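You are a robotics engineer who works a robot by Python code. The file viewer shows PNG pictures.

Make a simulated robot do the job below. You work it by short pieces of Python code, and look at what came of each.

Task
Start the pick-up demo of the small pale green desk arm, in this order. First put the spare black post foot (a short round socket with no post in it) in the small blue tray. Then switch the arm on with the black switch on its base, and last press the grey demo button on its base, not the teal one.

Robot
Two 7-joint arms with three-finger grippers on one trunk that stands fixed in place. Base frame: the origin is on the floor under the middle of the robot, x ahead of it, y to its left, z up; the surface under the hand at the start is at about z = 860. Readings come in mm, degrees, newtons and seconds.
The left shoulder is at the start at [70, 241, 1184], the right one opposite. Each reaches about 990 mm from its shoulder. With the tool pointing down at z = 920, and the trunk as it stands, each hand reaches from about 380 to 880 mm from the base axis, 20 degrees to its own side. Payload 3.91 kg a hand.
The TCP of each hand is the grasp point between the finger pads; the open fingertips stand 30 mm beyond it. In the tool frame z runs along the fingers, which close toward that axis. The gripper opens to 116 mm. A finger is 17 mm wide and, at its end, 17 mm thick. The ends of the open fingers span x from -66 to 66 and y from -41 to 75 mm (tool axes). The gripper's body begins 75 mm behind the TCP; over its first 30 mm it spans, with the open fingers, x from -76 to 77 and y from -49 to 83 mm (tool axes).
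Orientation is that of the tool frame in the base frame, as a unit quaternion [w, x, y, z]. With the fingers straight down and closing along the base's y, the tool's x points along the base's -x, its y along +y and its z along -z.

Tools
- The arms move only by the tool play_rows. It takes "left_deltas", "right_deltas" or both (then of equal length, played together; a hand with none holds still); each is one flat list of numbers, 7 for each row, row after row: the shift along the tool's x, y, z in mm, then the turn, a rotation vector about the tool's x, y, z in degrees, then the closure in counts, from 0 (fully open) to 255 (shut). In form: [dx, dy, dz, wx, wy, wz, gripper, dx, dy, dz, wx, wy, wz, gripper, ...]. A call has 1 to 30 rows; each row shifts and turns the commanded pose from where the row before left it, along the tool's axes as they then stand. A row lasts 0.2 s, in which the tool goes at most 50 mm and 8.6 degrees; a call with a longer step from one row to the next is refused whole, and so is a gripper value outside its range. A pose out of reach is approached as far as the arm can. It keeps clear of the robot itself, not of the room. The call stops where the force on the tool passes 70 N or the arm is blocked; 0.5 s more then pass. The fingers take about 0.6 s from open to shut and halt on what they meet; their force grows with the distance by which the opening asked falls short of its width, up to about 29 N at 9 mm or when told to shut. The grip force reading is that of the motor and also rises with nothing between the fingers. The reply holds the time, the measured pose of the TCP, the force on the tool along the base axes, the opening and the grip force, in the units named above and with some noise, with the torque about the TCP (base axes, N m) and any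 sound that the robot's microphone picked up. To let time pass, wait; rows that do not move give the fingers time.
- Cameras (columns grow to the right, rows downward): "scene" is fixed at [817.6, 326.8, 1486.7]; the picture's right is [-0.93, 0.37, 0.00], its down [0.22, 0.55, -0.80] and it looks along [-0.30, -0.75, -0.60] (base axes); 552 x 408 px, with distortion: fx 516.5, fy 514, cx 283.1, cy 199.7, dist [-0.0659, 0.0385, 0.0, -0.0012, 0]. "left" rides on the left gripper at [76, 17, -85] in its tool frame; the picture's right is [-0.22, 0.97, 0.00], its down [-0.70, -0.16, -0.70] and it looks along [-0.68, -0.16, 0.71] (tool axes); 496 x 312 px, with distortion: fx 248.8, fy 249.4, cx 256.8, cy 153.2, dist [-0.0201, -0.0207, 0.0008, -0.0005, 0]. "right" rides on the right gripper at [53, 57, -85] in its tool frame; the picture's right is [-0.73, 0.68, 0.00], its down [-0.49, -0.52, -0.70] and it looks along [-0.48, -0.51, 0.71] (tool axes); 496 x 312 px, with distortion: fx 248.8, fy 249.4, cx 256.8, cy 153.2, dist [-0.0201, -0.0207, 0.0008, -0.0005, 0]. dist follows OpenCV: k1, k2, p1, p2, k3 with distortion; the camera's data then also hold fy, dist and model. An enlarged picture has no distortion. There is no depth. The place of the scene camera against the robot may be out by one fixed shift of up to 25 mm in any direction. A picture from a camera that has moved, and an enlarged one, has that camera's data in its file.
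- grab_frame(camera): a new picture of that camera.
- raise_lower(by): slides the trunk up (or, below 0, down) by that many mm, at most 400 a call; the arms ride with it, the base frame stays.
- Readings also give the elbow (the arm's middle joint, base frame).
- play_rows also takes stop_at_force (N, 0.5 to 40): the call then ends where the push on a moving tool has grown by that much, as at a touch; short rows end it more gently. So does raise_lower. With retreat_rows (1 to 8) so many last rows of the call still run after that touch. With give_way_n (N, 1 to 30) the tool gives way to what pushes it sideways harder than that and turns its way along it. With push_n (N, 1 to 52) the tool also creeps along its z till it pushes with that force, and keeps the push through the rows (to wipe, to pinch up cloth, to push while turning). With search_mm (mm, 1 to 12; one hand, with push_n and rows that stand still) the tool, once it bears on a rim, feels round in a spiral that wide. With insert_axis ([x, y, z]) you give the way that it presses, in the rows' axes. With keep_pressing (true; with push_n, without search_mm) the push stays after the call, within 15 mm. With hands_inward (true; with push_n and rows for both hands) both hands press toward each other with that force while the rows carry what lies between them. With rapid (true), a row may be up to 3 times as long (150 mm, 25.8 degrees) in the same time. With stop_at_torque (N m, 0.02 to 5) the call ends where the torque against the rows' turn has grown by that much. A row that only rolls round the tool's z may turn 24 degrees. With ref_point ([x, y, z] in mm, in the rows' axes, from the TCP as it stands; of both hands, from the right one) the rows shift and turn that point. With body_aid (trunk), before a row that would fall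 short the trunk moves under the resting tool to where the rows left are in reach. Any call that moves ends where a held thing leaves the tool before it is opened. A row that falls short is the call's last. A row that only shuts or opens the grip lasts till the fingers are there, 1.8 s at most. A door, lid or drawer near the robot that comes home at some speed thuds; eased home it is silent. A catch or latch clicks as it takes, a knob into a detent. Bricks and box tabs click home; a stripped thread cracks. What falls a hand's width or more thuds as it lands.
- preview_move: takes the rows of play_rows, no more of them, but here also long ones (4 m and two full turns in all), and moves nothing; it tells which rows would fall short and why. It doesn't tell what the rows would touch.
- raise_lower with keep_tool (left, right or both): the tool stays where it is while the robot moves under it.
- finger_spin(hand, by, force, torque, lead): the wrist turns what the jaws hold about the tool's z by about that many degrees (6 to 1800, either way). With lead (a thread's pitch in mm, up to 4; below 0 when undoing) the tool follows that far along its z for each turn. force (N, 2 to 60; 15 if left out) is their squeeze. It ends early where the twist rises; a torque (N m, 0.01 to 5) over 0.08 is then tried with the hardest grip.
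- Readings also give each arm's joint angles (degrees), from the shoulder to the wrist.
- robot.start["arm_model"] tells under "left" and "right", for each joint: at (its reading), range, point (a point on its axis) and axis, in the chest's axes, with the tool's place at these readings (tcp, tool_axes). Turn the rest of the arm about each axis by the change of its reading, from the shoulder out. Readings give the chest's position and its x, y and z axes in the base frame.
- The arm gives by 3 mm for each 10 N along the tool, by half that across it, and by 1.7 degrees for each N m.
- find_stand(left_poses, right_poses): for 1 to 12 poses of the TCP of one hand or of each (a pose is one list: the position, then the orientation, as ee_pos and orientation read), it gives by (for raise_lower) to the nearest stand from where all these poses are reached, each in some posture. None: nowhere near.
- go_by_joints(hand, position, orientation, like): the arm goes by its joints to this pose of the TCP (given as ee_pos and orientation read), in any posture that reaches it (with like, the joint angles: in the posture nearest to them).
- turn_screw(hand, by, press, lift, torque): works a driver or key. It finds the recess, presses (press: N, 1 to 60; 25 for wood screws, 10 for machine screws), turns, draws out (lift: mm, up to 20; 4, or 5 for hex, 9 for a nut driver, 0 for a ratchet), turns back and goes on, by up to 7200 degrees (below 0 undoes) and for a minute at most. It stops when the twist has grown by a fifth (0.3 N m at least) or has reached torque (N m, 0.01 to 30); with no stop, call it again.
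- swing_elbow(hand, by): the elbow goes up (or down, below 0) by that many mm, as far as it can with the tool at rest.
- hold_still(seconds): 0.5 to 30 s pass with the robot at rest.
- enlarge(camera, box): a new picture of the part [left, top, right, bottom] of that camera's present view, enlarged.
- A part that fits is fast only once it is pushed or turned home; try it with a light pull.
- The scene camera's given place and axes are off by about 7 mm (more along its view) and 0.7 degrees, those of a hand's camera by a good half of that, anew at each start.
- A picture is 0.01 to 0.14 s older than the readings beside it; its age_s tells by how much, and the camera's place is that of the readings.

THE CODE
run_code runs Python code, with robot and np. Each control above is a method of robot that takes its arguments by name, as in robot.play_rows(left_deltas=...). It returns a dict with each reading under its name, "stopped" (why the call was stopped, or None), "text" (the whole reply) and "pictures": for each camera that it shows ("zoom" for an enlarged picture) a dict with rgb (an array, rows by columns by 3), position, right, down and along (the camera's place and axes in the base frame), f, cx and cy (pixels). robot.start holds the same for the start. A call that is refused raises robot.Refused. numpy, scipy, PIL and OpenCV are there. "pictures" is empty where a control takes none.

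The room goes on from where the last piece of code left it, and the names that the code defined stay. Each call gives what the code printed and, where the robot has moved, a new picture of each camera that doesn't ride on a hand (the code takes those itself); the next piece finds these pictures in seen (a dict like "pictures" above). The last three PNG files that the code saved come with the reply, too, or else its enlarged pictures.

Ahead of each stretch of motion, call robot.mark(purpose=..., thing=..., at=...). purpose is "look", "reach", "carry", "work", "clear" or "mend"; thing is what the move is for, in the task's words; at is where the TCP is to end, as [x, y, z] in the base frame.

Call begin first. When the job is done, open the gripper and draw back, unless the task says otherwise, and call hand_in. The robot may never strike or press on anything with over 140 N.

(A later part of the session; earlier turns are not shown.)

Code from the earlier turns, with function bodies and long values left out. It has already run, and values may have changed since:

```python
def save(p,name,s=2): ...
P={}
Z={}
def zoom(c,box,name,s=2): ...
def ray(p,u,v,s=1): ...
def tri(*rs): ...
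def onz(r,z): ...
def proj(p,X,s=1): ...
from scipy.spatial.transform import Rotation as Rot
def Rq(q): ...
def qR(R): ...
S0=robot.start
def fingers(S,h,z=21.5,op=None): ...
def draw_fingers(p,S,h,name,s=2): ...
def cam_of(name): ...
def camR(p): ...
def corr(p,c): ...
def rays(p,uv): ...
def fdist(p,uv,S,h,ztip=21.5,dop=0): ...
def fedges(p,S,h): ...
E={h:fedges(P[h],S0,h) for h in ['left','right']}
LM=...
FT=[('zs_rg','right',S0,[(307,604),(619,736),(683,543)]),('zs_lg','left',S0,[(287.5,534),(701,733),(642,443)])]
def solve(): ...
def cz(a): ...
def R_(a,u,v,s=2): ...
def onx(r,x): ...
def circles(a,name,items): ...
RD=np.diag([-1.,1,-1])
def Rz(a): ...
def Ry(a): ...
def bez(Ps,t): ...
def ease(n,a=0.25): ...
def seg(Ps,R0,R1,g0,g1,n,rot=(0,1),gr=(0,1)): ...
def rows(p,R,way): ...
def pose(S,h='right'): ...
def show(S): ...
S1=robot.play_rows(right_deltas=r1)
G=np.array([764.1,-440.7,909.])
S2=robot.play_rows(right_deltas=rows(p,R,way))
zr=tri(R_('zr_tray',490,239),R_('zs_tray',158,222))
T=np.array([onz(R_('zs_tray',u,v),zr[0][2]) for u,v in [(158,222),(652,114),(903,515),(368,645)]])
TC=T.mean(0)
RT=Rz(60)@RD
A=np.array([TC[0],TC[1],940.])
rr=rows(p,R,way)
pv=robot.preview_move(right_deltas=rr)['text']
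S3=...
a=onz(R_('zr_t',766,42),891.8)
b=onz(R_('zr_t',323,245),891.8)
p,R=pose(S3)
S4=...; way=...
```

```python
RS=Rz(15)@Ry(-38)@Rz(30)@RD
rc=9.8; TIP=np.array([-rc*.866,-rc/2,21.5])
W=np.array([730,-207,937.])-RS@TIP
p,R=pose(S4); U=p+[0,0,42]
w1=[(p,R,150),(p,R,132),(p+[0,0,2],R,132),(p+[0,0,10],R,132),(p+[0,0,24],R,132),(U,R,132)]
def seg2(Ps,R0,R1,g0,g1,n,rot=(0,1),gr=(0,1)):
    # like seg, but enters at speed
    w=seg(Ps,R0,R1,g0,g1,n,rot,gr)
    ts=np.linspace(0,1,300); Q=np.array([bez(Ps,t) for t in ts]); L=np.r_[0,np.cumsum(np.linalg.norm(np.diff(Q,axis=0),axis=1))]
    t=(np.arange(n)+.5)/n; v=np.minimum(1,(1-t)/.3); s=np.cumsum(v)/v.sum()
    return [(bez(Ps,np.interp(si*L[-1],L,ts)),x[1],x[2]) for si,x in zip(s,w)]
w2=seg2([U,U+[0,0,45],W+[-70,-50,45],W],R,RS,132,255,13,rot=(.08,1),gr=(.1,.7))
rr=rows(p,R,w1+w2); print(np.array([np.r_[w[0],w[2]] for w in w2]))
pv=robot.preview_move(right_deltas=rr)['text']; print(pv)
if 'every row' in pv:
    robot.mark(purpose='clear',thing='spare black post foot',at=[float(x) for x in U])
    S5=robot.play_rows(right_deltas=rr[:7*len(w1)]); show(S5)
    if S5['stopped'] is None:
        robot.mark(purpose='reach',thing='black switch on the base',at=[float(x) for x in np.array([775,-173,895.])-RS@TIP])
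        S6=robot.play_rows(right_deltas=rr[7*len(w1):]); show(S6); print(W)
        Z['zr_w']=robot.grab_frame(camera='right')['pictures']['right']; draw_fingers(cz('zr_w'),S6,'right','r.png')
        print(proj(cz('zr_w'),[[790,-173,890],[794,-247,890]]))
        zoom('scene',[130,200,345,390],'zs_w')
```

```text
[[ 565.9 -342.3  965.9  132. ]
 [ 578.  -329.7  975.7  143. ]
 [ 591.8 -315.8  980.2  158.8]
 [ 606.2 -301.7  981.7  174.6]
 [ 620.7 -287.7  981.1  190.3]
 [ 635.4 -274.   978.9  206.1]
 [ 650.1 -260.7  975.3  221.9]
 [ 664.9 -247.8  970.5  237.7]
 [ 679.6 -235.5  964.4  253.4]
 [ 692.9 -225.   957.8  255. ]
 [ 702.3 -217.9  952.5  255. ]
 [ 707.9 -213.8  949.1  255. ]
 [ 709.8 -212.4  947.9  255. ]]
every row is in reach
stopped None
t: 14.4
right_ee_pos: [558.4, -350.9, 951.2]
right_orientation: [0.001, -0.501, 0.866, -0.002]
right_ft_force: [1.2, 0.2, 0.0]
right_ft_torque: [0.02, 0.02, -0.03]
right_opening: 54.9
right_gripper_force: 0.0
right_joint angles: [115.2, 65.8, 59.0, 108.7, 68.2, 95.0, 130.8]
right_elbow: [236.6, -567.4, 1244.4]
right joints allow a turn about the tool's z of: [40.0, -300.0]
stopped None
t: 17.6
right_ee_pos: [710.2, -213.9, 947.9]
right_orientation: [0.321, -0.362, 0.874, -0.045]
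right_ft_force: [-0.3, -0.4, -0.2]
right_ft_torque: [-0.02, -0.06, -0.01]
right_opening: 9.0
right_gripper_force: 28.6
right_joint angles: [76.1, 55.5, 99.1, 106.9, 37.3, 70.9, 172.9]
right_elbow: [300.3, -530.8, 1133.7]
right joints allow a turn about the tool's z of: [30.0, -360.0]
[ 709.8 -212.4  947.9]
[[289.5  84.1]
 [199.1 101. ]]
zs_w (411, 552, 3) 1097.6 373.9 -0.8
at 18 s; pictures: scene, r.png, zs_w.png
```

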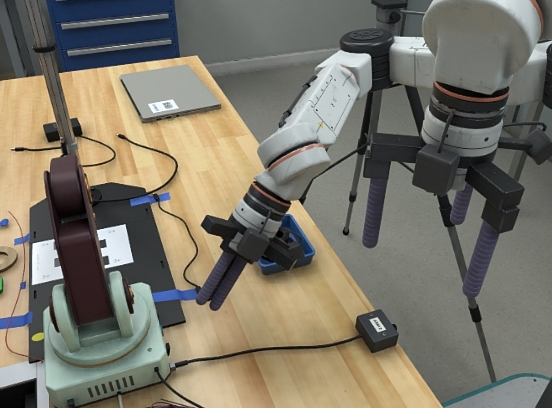

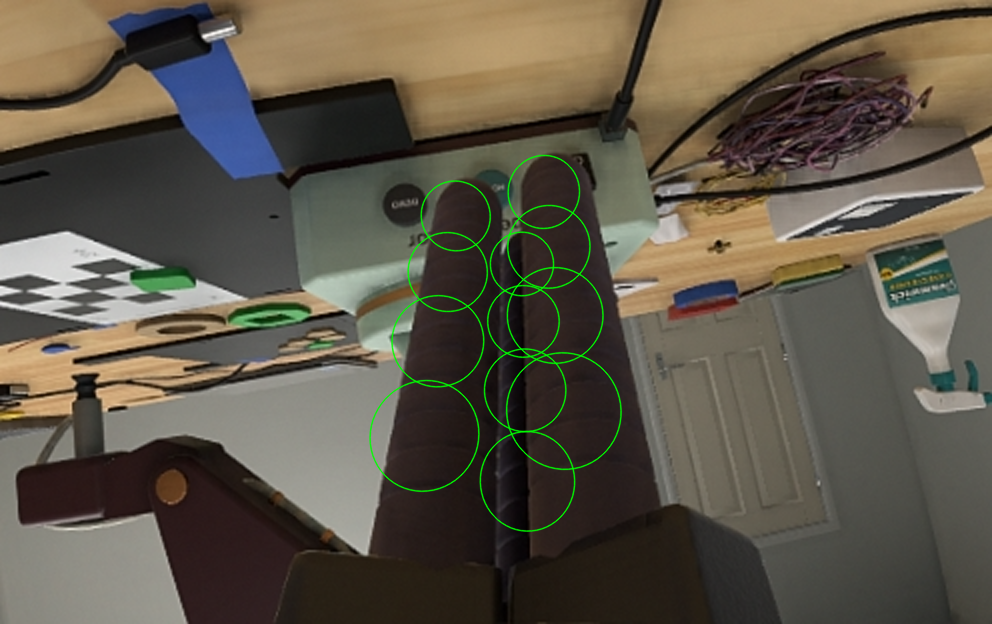

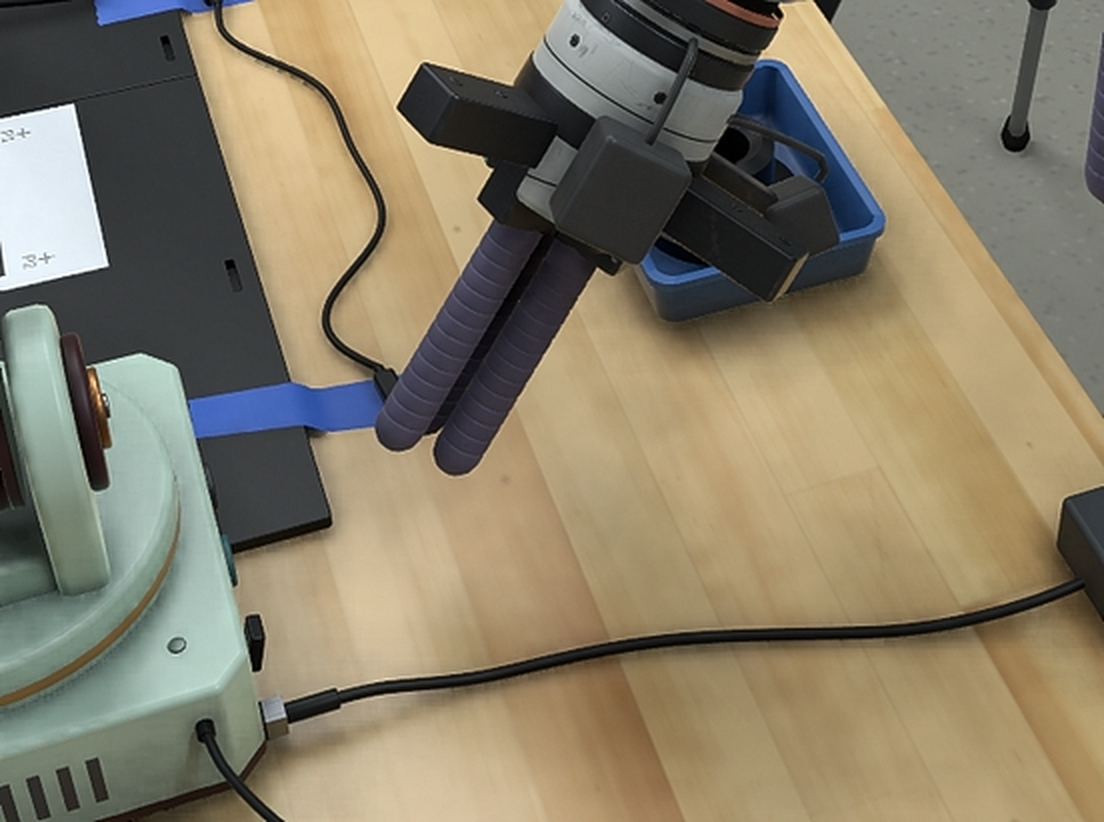

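```python
for p_,S in [(P['right'],S0),(Z['zr_g'],S1),(Z['zr_t'],S3),(Z['zr_w'],S6)]:
    p,R=pose(S); print(R.T@(p_['position']-p),np.round(R.T@p_['along'],4).tolist(),np.round(R.T@p_['right'],4).tolist())
print(Z['zr_w']['position'])
q=zoom('right',[175,35,335,135],'zr_w2'); print(q['position'])
zoom('left',[150,140,250,215],'zl_w')
zoom('scene',[140,275,240,380],'zs_w2')
```

```text
[ 55.1  56.2 -85.7] [-0.4746, -0.5133, 0.7151] [-0.734, 0.6791, 0.0005]
[ 51.7  56.3 -85.7] [-0.4748, -0.5127, 0.7153] [-0.7331, 0.6802, 0.001]
[ 52.   57.6 -86.3] [-0.4757, -0.5113, 0.7158] [-0.7314, 0.6821, 0.0011]
[ 52.8  57.9 -83.6] [-0.4774, -0.5121, 0.7141] [-0.732, 0.6813, -0.0009]
[ 597.5 -219.2  968. ]
zr_w2 (312, 496, 3) 763.8 253.3 366.5
[ 597.6 -219.4  968.1]
zl_w (312, 496, 3) 1031.6 484.8 54.7
zs_w2 (411, 552, 3) 1973.6 634.5 -289.6
at 21 s; pictures: zr_w2.png, zl_w.png, zs_w2.png
```

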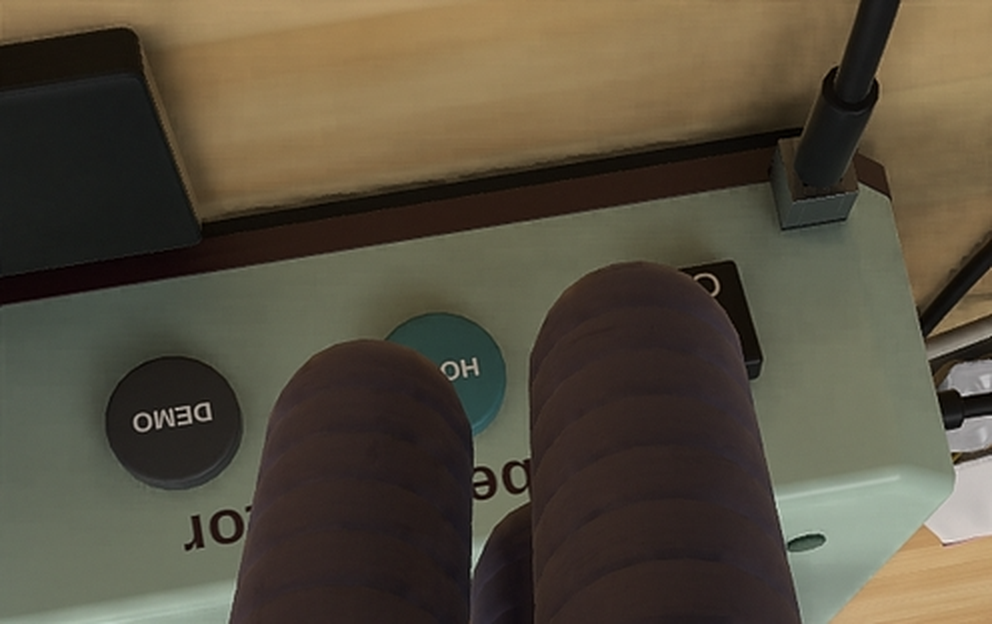

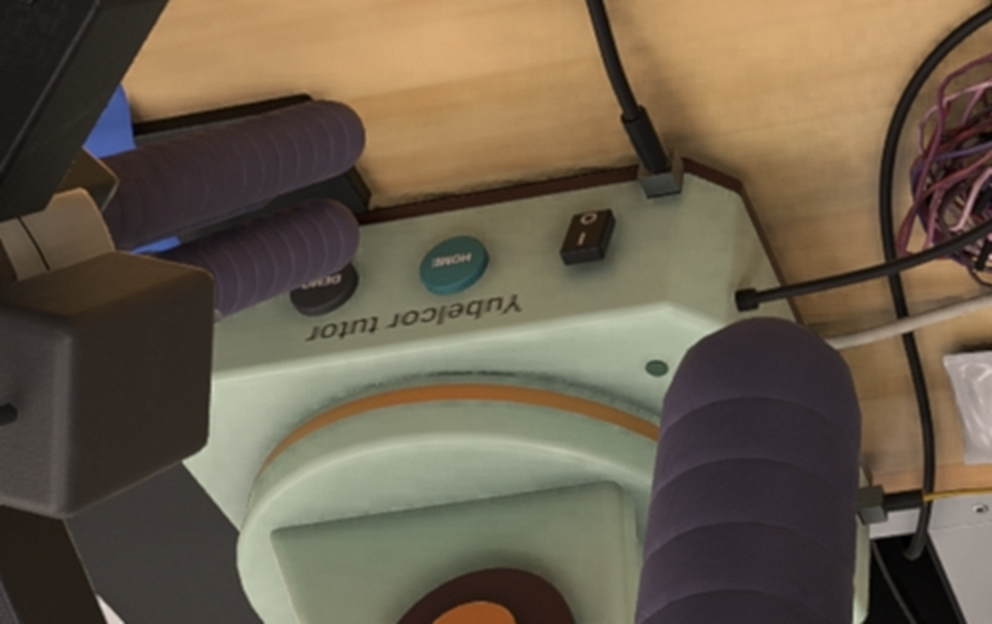

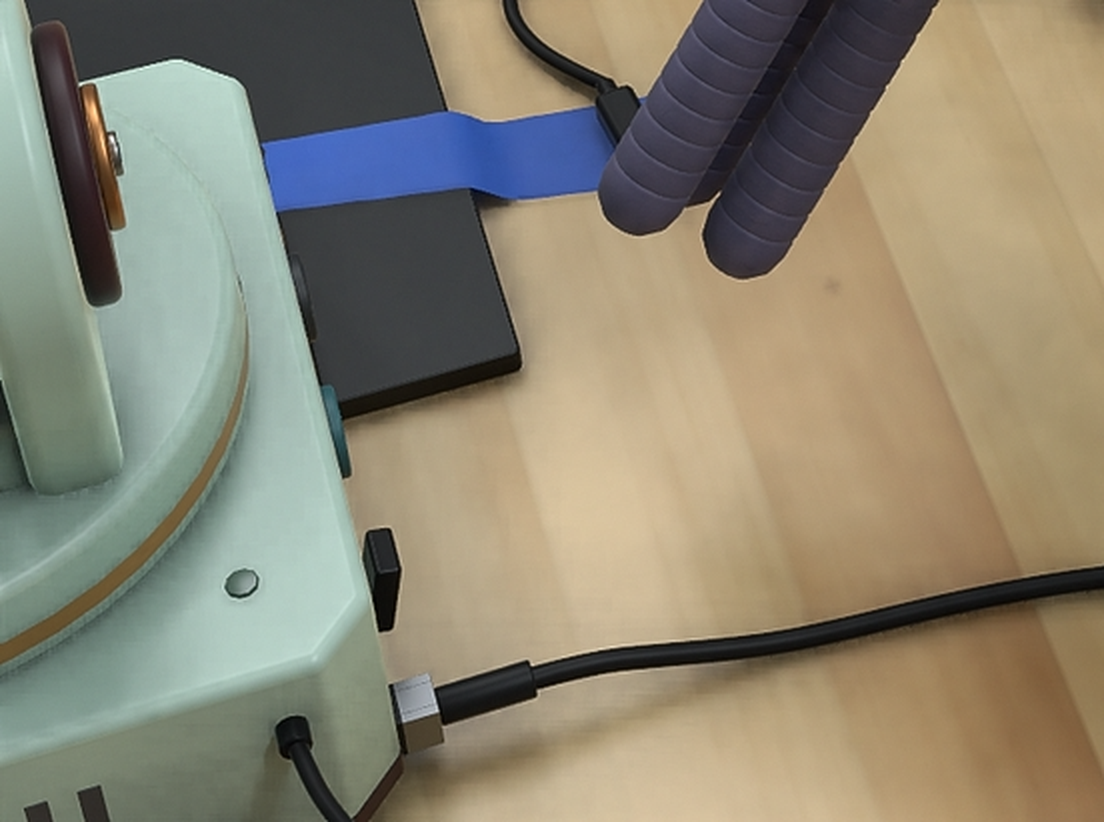

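```python
print([S['left_ee_pos'] for S in (S0,S1,S2,S3,S4,S5,S6)],P['left']['position'],Z['zl_w']['position'])
RC={'right':np.mean([Rq(S['right_orientation']).T@camR(p_) for p_,S in [(P['right'],S0),(Z['zr_g'],S1),(Z['zr_t'],S3),(Z['zr_w'],S6)]],0),'left':Rq(S0['left_orientation']).T@camR(P['left'])}
RC={k:Rot.from_matrix(v).as_matrix() for k,v in RC.items()}
OC={'right':np.array([53,57,-85.]),'left':np.array([76,17,-85.])}
def Sof(p_,h,op):
    R=camR(p_)@RC[h].T; return {h+'_ee_pos':p_['position']-R@OC[h],h+'_orientation':qR(R),h+'_opening':op}
Sr0=Sof(P['right'],'right',115.8); Sl0=Sof(P['left'],'left',115.6); Sr1=Sof(Z['zr_g'],'right',76.9); Sr6=Sof(Z['zr_w2'],'right',9.0)
print(Sr0,Sr1,Sr6)
FT=[('zs_rg','right',Sr0,FT[0][3]),('zs_lg','left',Sl0,FT[1][3]),('zs_g','right',Sr1,FT[2][3])]
EDG=[(P['left'],Sl0,'left',E['left']),(P['right'],Sr0,'right',E['right'])]
for nm,op in [('zr_g',76.9),('zr_t',45.)]:
    S_=Sof(Z[nm],'right',op); e=fedges(Z[nm],S_,'right'); print(len(e)); 
    if len(e): EDG.append((Z[nm],S_,'right',e))
e=np.array([(360,339),(310,353),(275,392),(258,470),(240,570),(420,352),(460,395),(472,450),(470,560),(640,261),(580,279),(540,325),(529,380),(533,500),(535,600),(700,280),(735,325),(765,450),(795,585),(500,515),(480,548)])/2
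EDG.append((Z['zr_w2'],Sr6,'right',np.repeat(e,12,0)))
LM['demo']=(0,[('zl_ctl',179,353,2),('zr_w2',172,417,2)])
LM['O']=(0,[('zl_ctl',707,228,2),('zr_w2',704,285,2)])
LM['swTL']=(0,[('zl_ctl',733,284,2),('zr_w2',762,361,2),('zs_w2',400,566,2)])
LM['swTR']=(0,[('zl_ctl',651,295,2),('zs_w2',390,528,2)])
LM['swBL']=(0,[('zl_ctl',752,210,2),('zr_w2',735,261,2),('zs_w2',393,629,2)])
LM['plug']=(0,[('zl_ctl',890,177,2),('zr_w2',849,221,2),('zs_w2',401,720,2)])
LM['plug2']=(0,[('zl_ctl',876,139,2),('zr_w2',858,190,2),('zs_w2',439,712,2)])
LM['led'][1].append(('zr_w2',806,543,2))
LM['matc'][1].append(('zr_w2',139,70,2))
C,XL,ex=solve()
print('tips model',fingers(Sr6,'right'))
print('tip A seen',tri(R_('zs_w2',641,192),R_('zl_w',321,237)),'tip B',tri(R_('zs_w2',746,234),R_('zl_w',326,137)))
print('demo x',tri(R_('zr_w2',172,417),R_('zs_w2',308,297)))
print('boot end',tri(R_('zr_w2',850,88),R_('zs_w2',533,679)))
```

```text
[[514.5, -9.3, 1157.6], [514.1, -8.9, 1157.8], [514.2, -8.8, 1157.8], [514.2, -9.5, 1157.5], [514.5, -9.5, 1157.3], [514.4, -9.6, 1157.5], [514.2, -9.5, 1157.5]] [ 439.1    8.1 1241.9] [ 438.9    7.8 1241.9]
{'right_ee_pos': array([ 550.1, -450.1, 1085.2]), 'right_orientation': [np.float64(-5.164954604626055e-07), np.float64(3.181804006230724e-05), np.float64(0.9999994868926054), np.float64(0.0010125225288811544)], 'right_opening': 115.8} {'right_ee_pos': array([ 762.2, -441.7,  910.8]), 'right_orientation': [np.float64(0.0007609059726284266), np.float64(-0.64208613997665), np.float64(0.7666320780742404), np.float64(-0.0002583400064812907)], 'right_opening': 76.9} {'right_ee_pos': array([ 710.7, -212.9,  946.9]), 'right_orientation': [np.float64(0.32164868225532567), np.float64(-0.3627104012873996), np.float64(0.8734822345943528), np.float64(-0.044856168465465494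)], 'right_opening': 9.0}
286
456
[0.84, 0.53, 0.65, 0.72, 0.69]
scene [-5.94, -14.02, 0.84, 0.45, 0.29, -0.85]
left [-1.41, 2.08, 0.06, 0.26, -0.02, 0.23]
right [-1.59, 2.84, 3.88, 0.19, 0.07, 0.43]
[866.69, 8.328, 0.003, 22.274]
foot [ 764.9 -442.5  904.4]
pc2 [ 813.1 -402.6  866.6]
P2 [ 837.3 -416.3  866.9]
seam [ 755.8 -520.1  866.3]
P1 [ 836.4 -503.2  866.6]
P3 [ 957.3 -506.2  866.8]
P4 [ 958.2 -417.1  867. ]
pc4 [ 982.8 -403.4  867. ]
pc3 [ 982.6 -518.4  866.9]
pc1 [ 812.6 -516.4  866.8]
slot1 [ 765.9 -379.8  865.9]
slot2 [ 764.6 -544.8  866.6]
slot3 [ 978.6 -379.5  866.6]
slot4 [ 978.5 -543.5  866.8]
matc [ 755.5 -239.2  866.5]
tape [ 711.8 -575.9  861.7]
tape2 [ 712.1 -304.6  861.5]
led [ 818.6 -161.2  915.8]
demo [ 794.  -246.7  890.5]
O [ 792.6 -174.2  885.1]
swTL [ 791.4 -169.1  897.3]
swTR [ 791.3 -179.6  896.8]
swBL [ 794.3 -169.   881.6]
plug [ 796.7 -151.6  877.5]
plug2 [ 790.2 -151.7  876.4]
tips model [[ 733.4 -206.9  937.9]
 [ 715.6 -200.   925.8]
 [ 721.4 -221.8  926. ]]
tip A seen (array([ 733.5, -206.8,  937.5]), array([0.1, 0.1])) tip B (array([ 715.6, -200.1,  925.7]), array([0., 0.]))
demo x (array([ 795. , -246.8,  890.1]), array([0., 0.]))
boot end (array([ 772.1, -156.2,  872. ]), array([0.2, 0.2]))
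at 21 s; pictures: none, as the robot has not moved
```

```python
print('shoulder cap',tri(R_('zs_w2',118,153),R_('zl_mat',752,537)))
TIP=np.array([-13*.866,-6.5,22.0])
RS=Rz(22)@Ry(-35)@Rz(30)@RD
p,R=pose(Sr6); Q=np.array([775,-174.3,895.5])-RS@TIP
way=seg([p,p+[15,22,-25],Q+[-18,0,0],Q],R,RS,255,255,8,rot=(0,.8))
rr=rows(p,R,way); pv=robot.preview_move(right_deltas=rr)['text']; print(pv)
def tipnow():
    q=robot.grab_frame(camera='right')['pictures']['right']; S=Sof(q,'right',9.0); p,R=pose(S); return p,R,p+R@TIP
if 'every row' in pv:
    robot.mark(purpose='reach',thing='black switch on the base',at=[float(x) for x in Q])
    S7=robot.play_rows(right_deltas=rr); show(S7); print(Q,tipnow())
    zoom('left',[168,147,238,195],'zl_p'); zoom('scene',[140,310,220,380],'zs_p')
```

```text
shoulder cap (array([ 823.9, -202.8,  986. ]), array([0.4, 0.4]))
every row is in reach
stopped None
t: 25.5
right_ee_pos: [753.8, -183.0, 905.8]
right_orientation: [0.3, -0.416, 0.858, -0.019]
right_ft_force: [0.2, 0.0, 0.8]
right_ft_torque: [-0.01, 0.01, 0.02]
right_opening: 9.0
right_gripper_force: 28.3
right_joint angles: [74.9, 47.0, 98.0, 93.7, 45.1, 65.6, 161.9]
right_elbow: [339.6, -488.9, 1119.1]
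right joints allow a turn about the tool's z of: [40.0, -360.0]
[ 753.4 -183.   906.1] (array([ 754.1, -182.3,  908. ]), array([[-0.5, -0.7,  0.5],
       [-0.7,  0.7,  0.2],
       [-0.5, -0.3, -0.8]]), array([ 775.7, -173.6,  897.4]))
zl_p (312, 496, 3) 1616.0 598.2 40.1
zs_p (411, 552, 3) 2945.4 868.5 -634.3
at 27 s; pictures: scene, zl_p.png, zs_p.png
```

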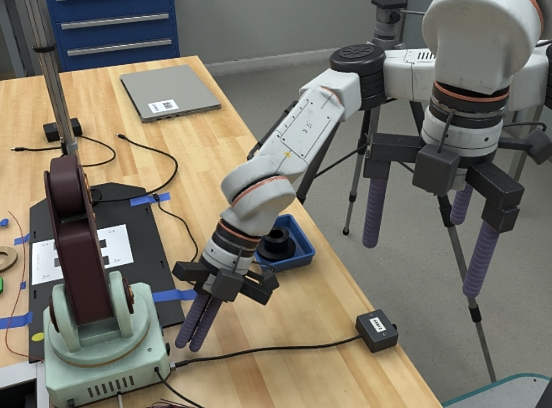

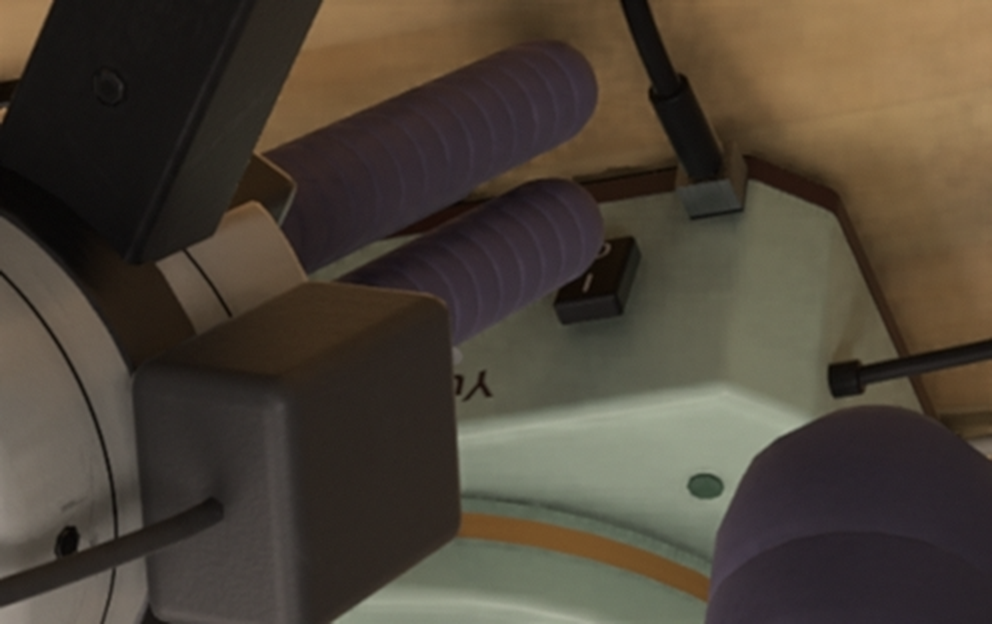

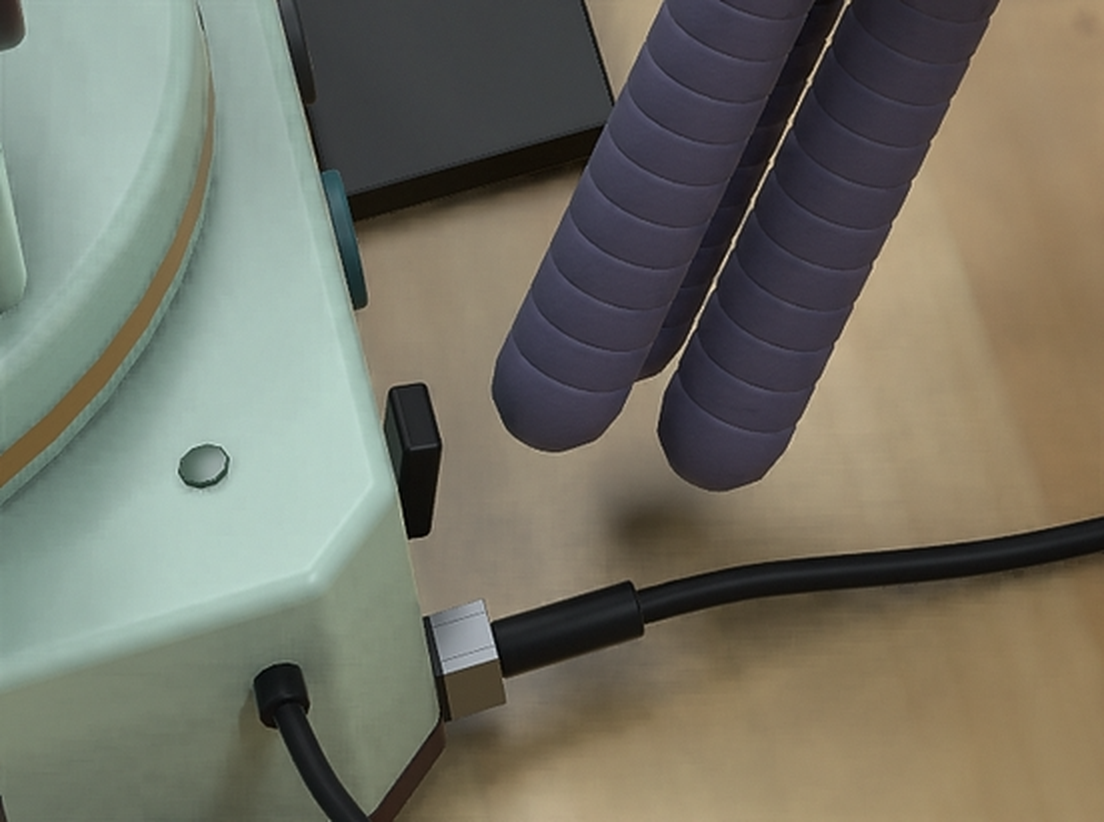

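```python
t_seen=tri(R_('zs_p',562,381),R_('zl_p',549,231)); print(t_seen)
p,R,t=tipnow(); print(t)
assert np.linalg.norm(t_seen[0]-t)<2.5
t=(t+t_seen[0])/2
way=[(p+np.array([x,-174.3,895.3])-t,R,255) for x in [778,780,781.5,782.5,783.5,784.5,785.3,786.1,786.9,787.7,788.5]]
robot.mark(purpose='work',thing='black switch on the base',at=[float(x) for x in way[-1][0]])
S8=robot.play_rows(right_deltas=rows(p,R,way),stop_at_force=9); show(S8); print(tipnow()[2])
zoom('left',[168,147,238,195],'zl_p'); zoom('scene',[140,310,220,380],'zs_p')
```

```text
(array([ 775.3, -174.2,  896.7]), array([0.3, 0.3]))
[ 775.6 -173.5  897.4]
stopped stopped in row 11 (right hand): the force on the tool changed by as much as was asked; the commanded pose now lies on the row's line, as far along as the tool got
t: 31.9
right_ee_pos: [764.0, -182.8, 905.7]
right_orientation: [0.301, -0.415, 0.858, -0.019]
right_ft_force: [-2.9, -0.2, 2.8]
right_ft_torque: [-0.01, 0.02, -0.01]
right_opening: 8.4
right_gripper_force: 29.3
right_joint angles: [75.1, 45.9, 98.0, 91.5, 45.9, 65.2, 160.9]
right_elbow: [344.0, -485.3, 1118.0]
right joints allow a turn about the tool's z of: [40.0, -350.0]
stopped in row 11 (right hand): the force on the tool changed by as much as was asked; the commanded pose now lies on the row's line, as far along as the tool got
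[ 784.3 -173.9  896.3]
zl_p (312, 496, 3) 1616.0 598.2 40.1
zs_p (411, 552, 3) 2945.4 868.5 -634.3
at 33 s; pictures: scene, zl_p.png, zs_p.png
```

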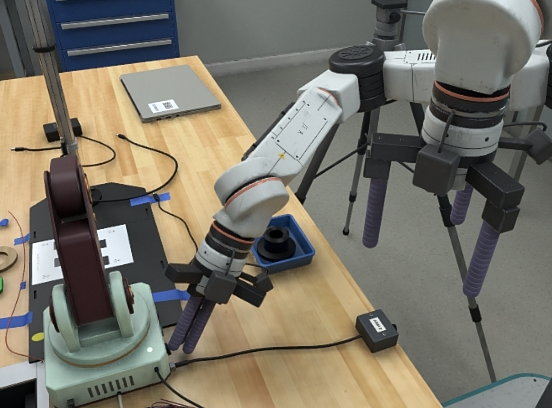

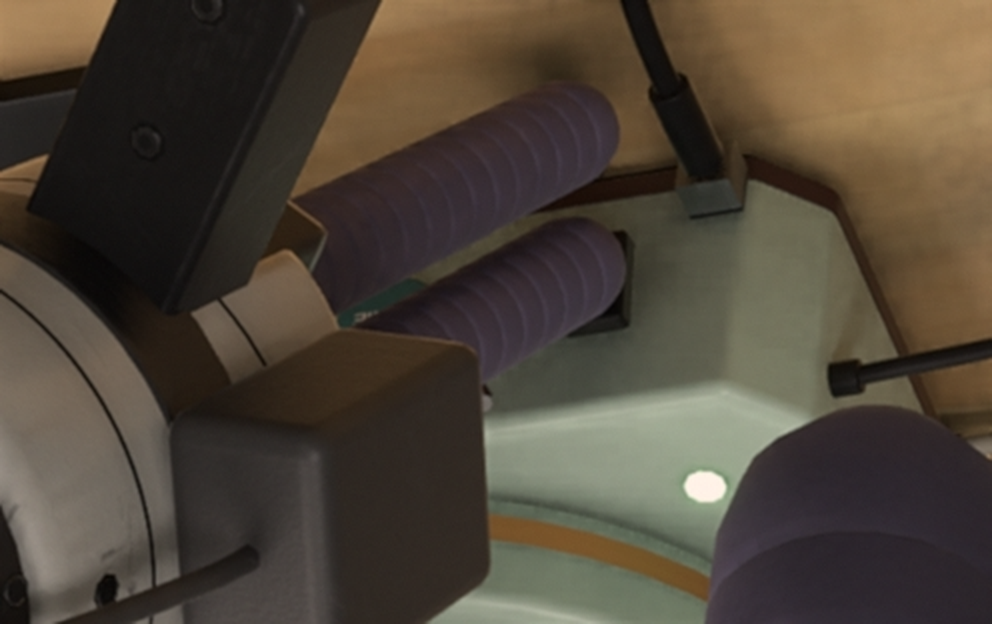

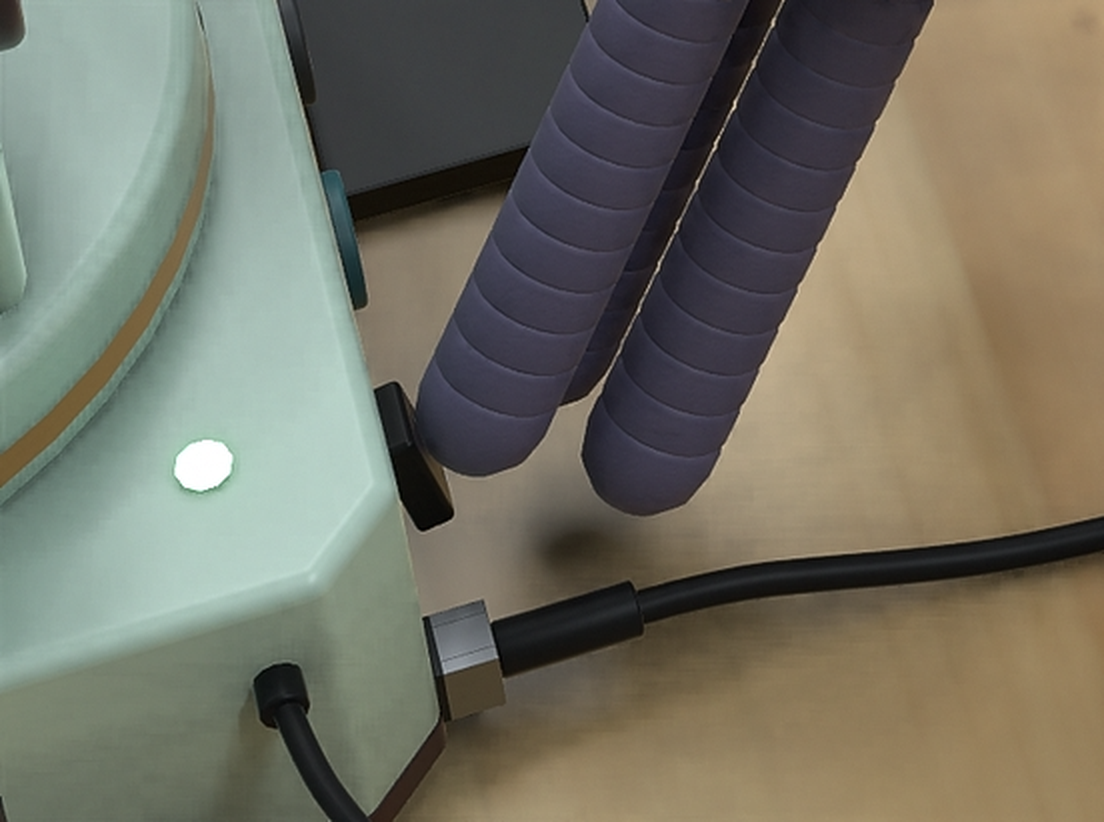

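```python
p,R,t=tipnow(); Q=p+np.array([777.5,-246.7,891.5])-t
way=seg([p,p+[-20,0,2],Q+[-16,0,3],Q],R,R,255,255,8)
rr=rows(p,R,way); pv=robot.preview_move(right_deltas=rr)['text']; print(pv)
if 'every row' in pv:
    robot.mark(purpose='reach',thing='grey demo button',at=[float(x) for x in Q])
    S9=robot.play_rows(right_deltas=rr); show(S9); print(Q,tipnow()[2])
    save(robot.grab_frame(camera='left')['pictures']['left'],'l.png')
    zoom('left',[150,147,230,200],'zl_p'); zoom('scene',[135,285,215,365],'zs_p')
```

```text
every row is in reach
stopped None
t: 37.4
right_ee_pos: [756.0, -256.7, 901.6]
right_orientation: [0.3, -0.417, 0.858, -0.02]
right_ft_force: [0.4, -0.3, -0.4]
right_ft_torque: [0.0, 0.0, -0.04]
right_opening: 8.4
right_gripper_force: 28.9
right_joint angles: [73.9, 53.5, 98.8, 92.1, 52.0, 61.7, 154.1]
right_elbow: [308.7, -519.4, 1124.8]
right joints allow a turn about the tool's z of: [20.0, -340.0]
[ 755.9 -255.5  902. ] [ 778.5 -247.4  892.7]
zl_p (312, 496, 3) 1458.6 641.0 36.8
zs_p (411, 552, 3) 2590.1 822.0 -431.2
at 39 s; pictures: scene, l.png, zl_p.png, zs_p.png
```

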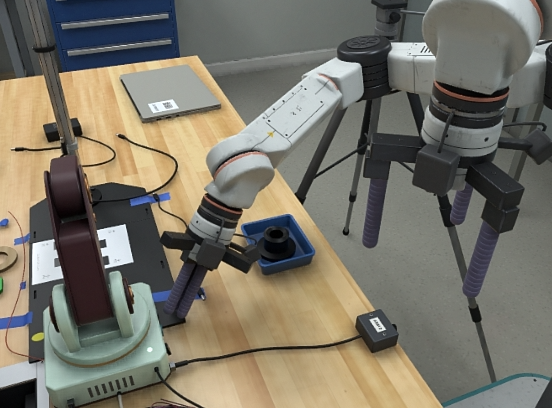

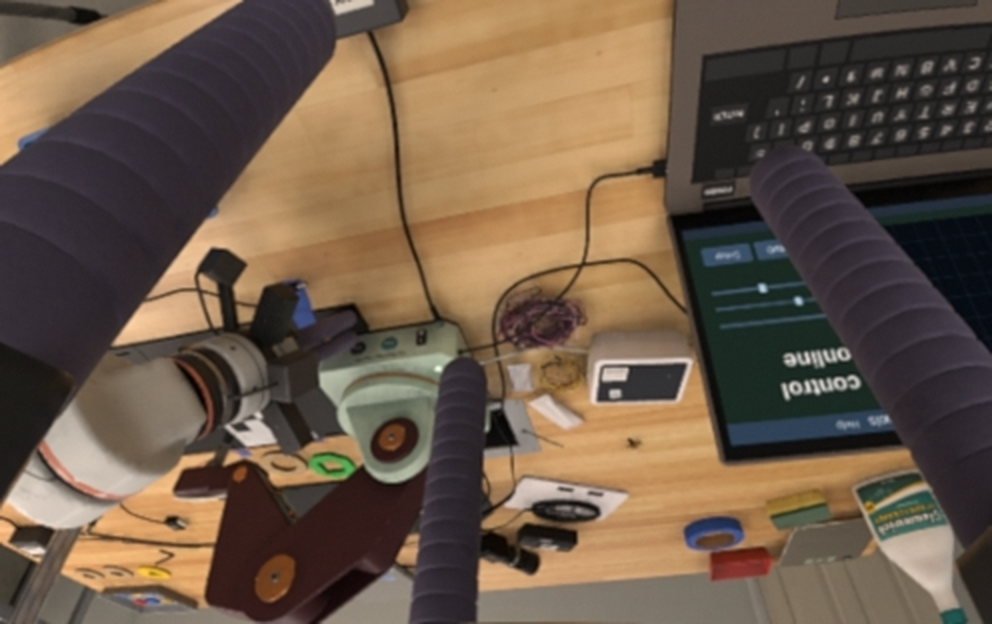

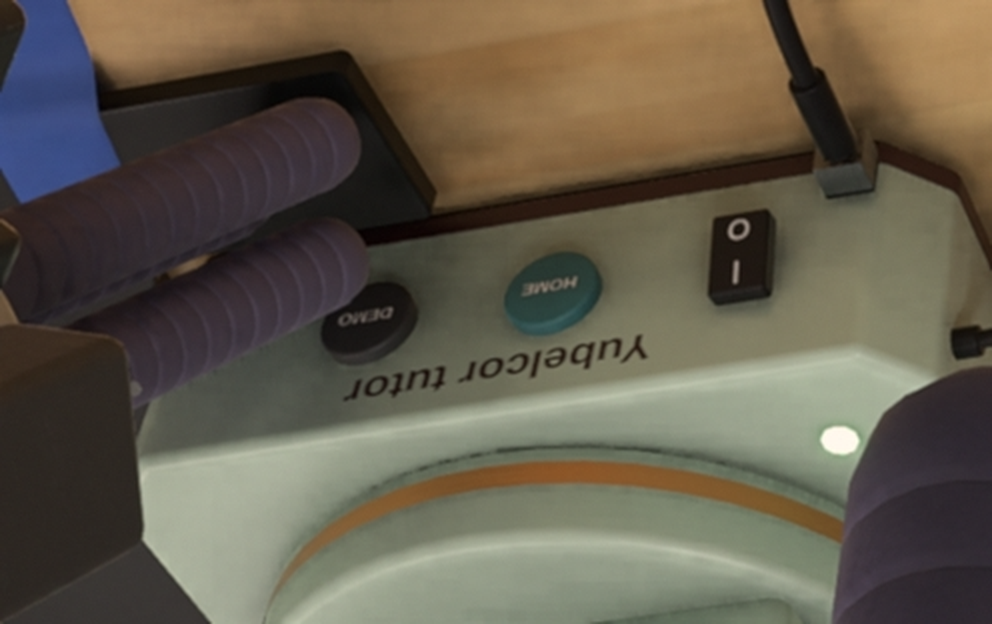

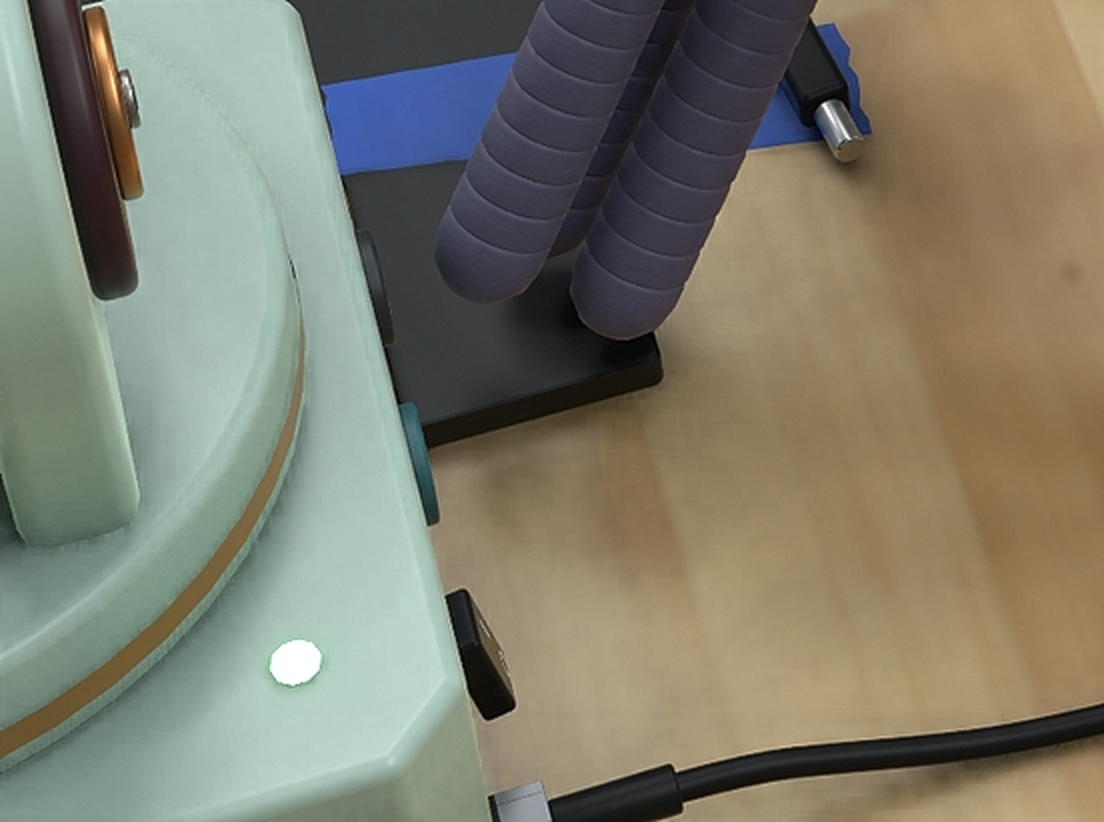

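```python
t_seen=tri(R_('zs_p',492,246),R_('zl_p',325,260)); print(t_seen)
p,R,t=tipnow(); assert np.linalg.norm(t_seen[0]-t)<2.5
t=(t+t_seen[0])/2
way=[(p+np.array([x,-246.7,891.2])-t,R,255) for x in [781,783.5,785,786,787,788,789,790,791,792,793]]
e_=way[-1][0]
way+=[(e_+d,R,255) for d in ([-6,0,0],[-16,0,3],[-30,0,12],[-40,0,22])]
robot.mark(purpose='work',thing='grey demo button',at=[float(x) for x in e_])
S10=robot.play_rows(right_deltas=rows(p,R,way),stop_at_force=9,retreat_rows=4); show(S10); print(tipnow()[2])
save(robot.grab_frame(camera='left')['pictures']['left'],'l.png')
zoom('left',[150,147,230,200],'zl_p')
```

```text
(array([ 778. , -247.2,  891.5]), array([0.5, 0.5]))
stopped None
t: 45.1
right_ee_pos: [728.4, -256.5, 922.6]
right_orientation: [0.3, -0.417, 0.858, -0.019]
right_ft_force: [0.7, -0.8, 0.0]
right_ft_torque: [-0.01, -0.01, 0.05]
right_opening: 8.4
right_gripper_force: 29.0
right_joint angles: [75.4, 57.4, 98.6, 99.0, 50.9, 64.0, 156.5]
right_elbow: [289.1, -535.7, 1130.3]
right joints allow a turn about the tool's z of: [20.0, -340.0]
a touch in row 10; it went on from row 12
heard: click
[ 750.  -248.   911.9]
zl_p (312, 496, 3) 1458.6 641.0 36.8
at 46 s; pictures: scene, l.png, zl_p.png
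```

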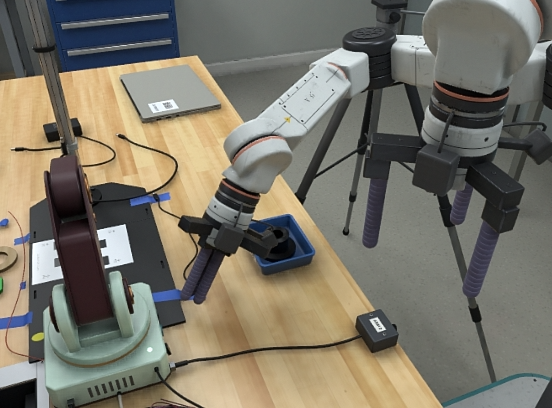

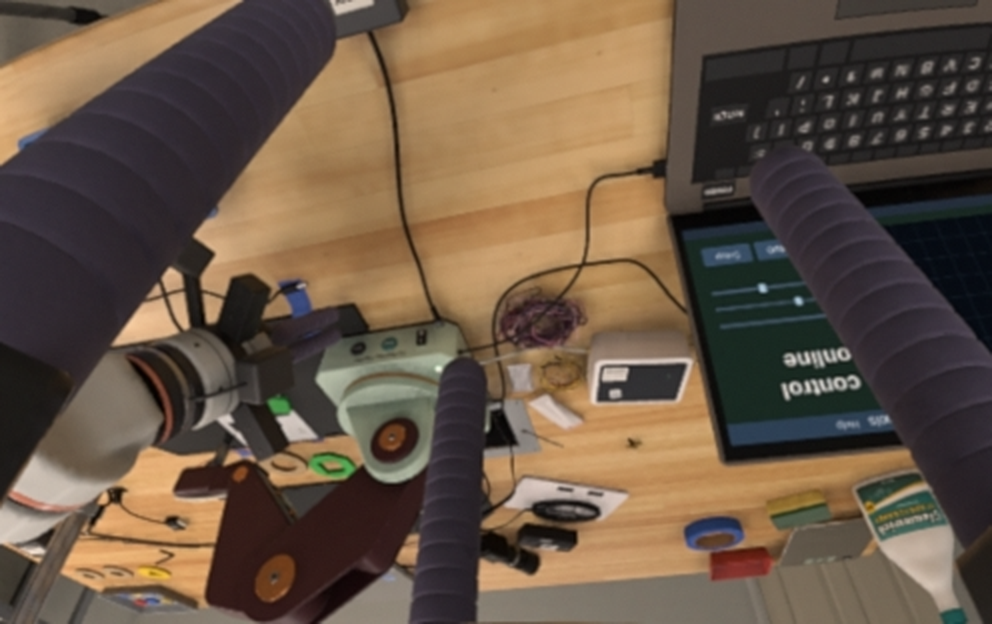

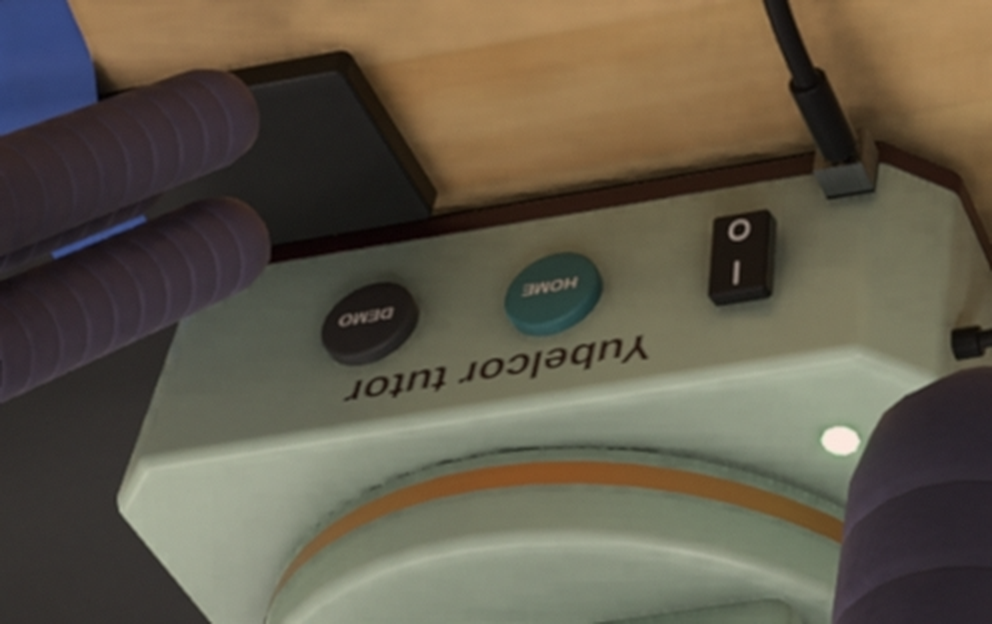

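```python
p,R,t=tipnow(); Q=np.array([600,-325,1040.]); RE=Rz(52)@RD
RE=Rz(22)@Ry(-12)@Rz(30)@RD
way=seg([p,p+[-50,-18,60],Q],R,RE,255,0,10,rot=(.1,1),gr=(.3,.9))
rr=rows(p,R,way); pv=robot.preview_move(right_deltas=rr)['text']; print(pv)
if 'every row' in pv:
    robot.mark(purpose='clear',thing='grey demo button',at=[float(x) for x in Q])
    S11=robot.play_rows(right_deltas=rr); show(S11)
    save(robot.grab_frame(camera='left')['pictures']['left'],'l.png')
    save(robot.grab_frame(camera='right')['pictures']['right'],'r.png')
    zoom('scene',[230,205,330,280],'zs_end')
```

```text
every row is in reach
stopped None
t: 51.0
right_ee_pos: [599.0, -325.7, 1040.0]
right_orientation: [0.103, -0.438, 0.893, -0.009]
right_ft_force: [0.8, -0.3, -1.4]
right_ft_torque: [0.01, -0.01, -0.02]
right_opening: 115.5
right_gripper_force: 0.0
right_joint angles: [96.3, 67.5, 93.6, 108.5, 57.9, 105.0, 135.8]
right_elbow: [236.6, -571.4, 1203.6]
right joints allow a turn about the tool's z of: [40.0, -310.0]
zs_end (411, 552, 3) 2807.2 292.7 -29.0
at 51 s; pictures: scene, l.png, r.png, zs_end.png
```

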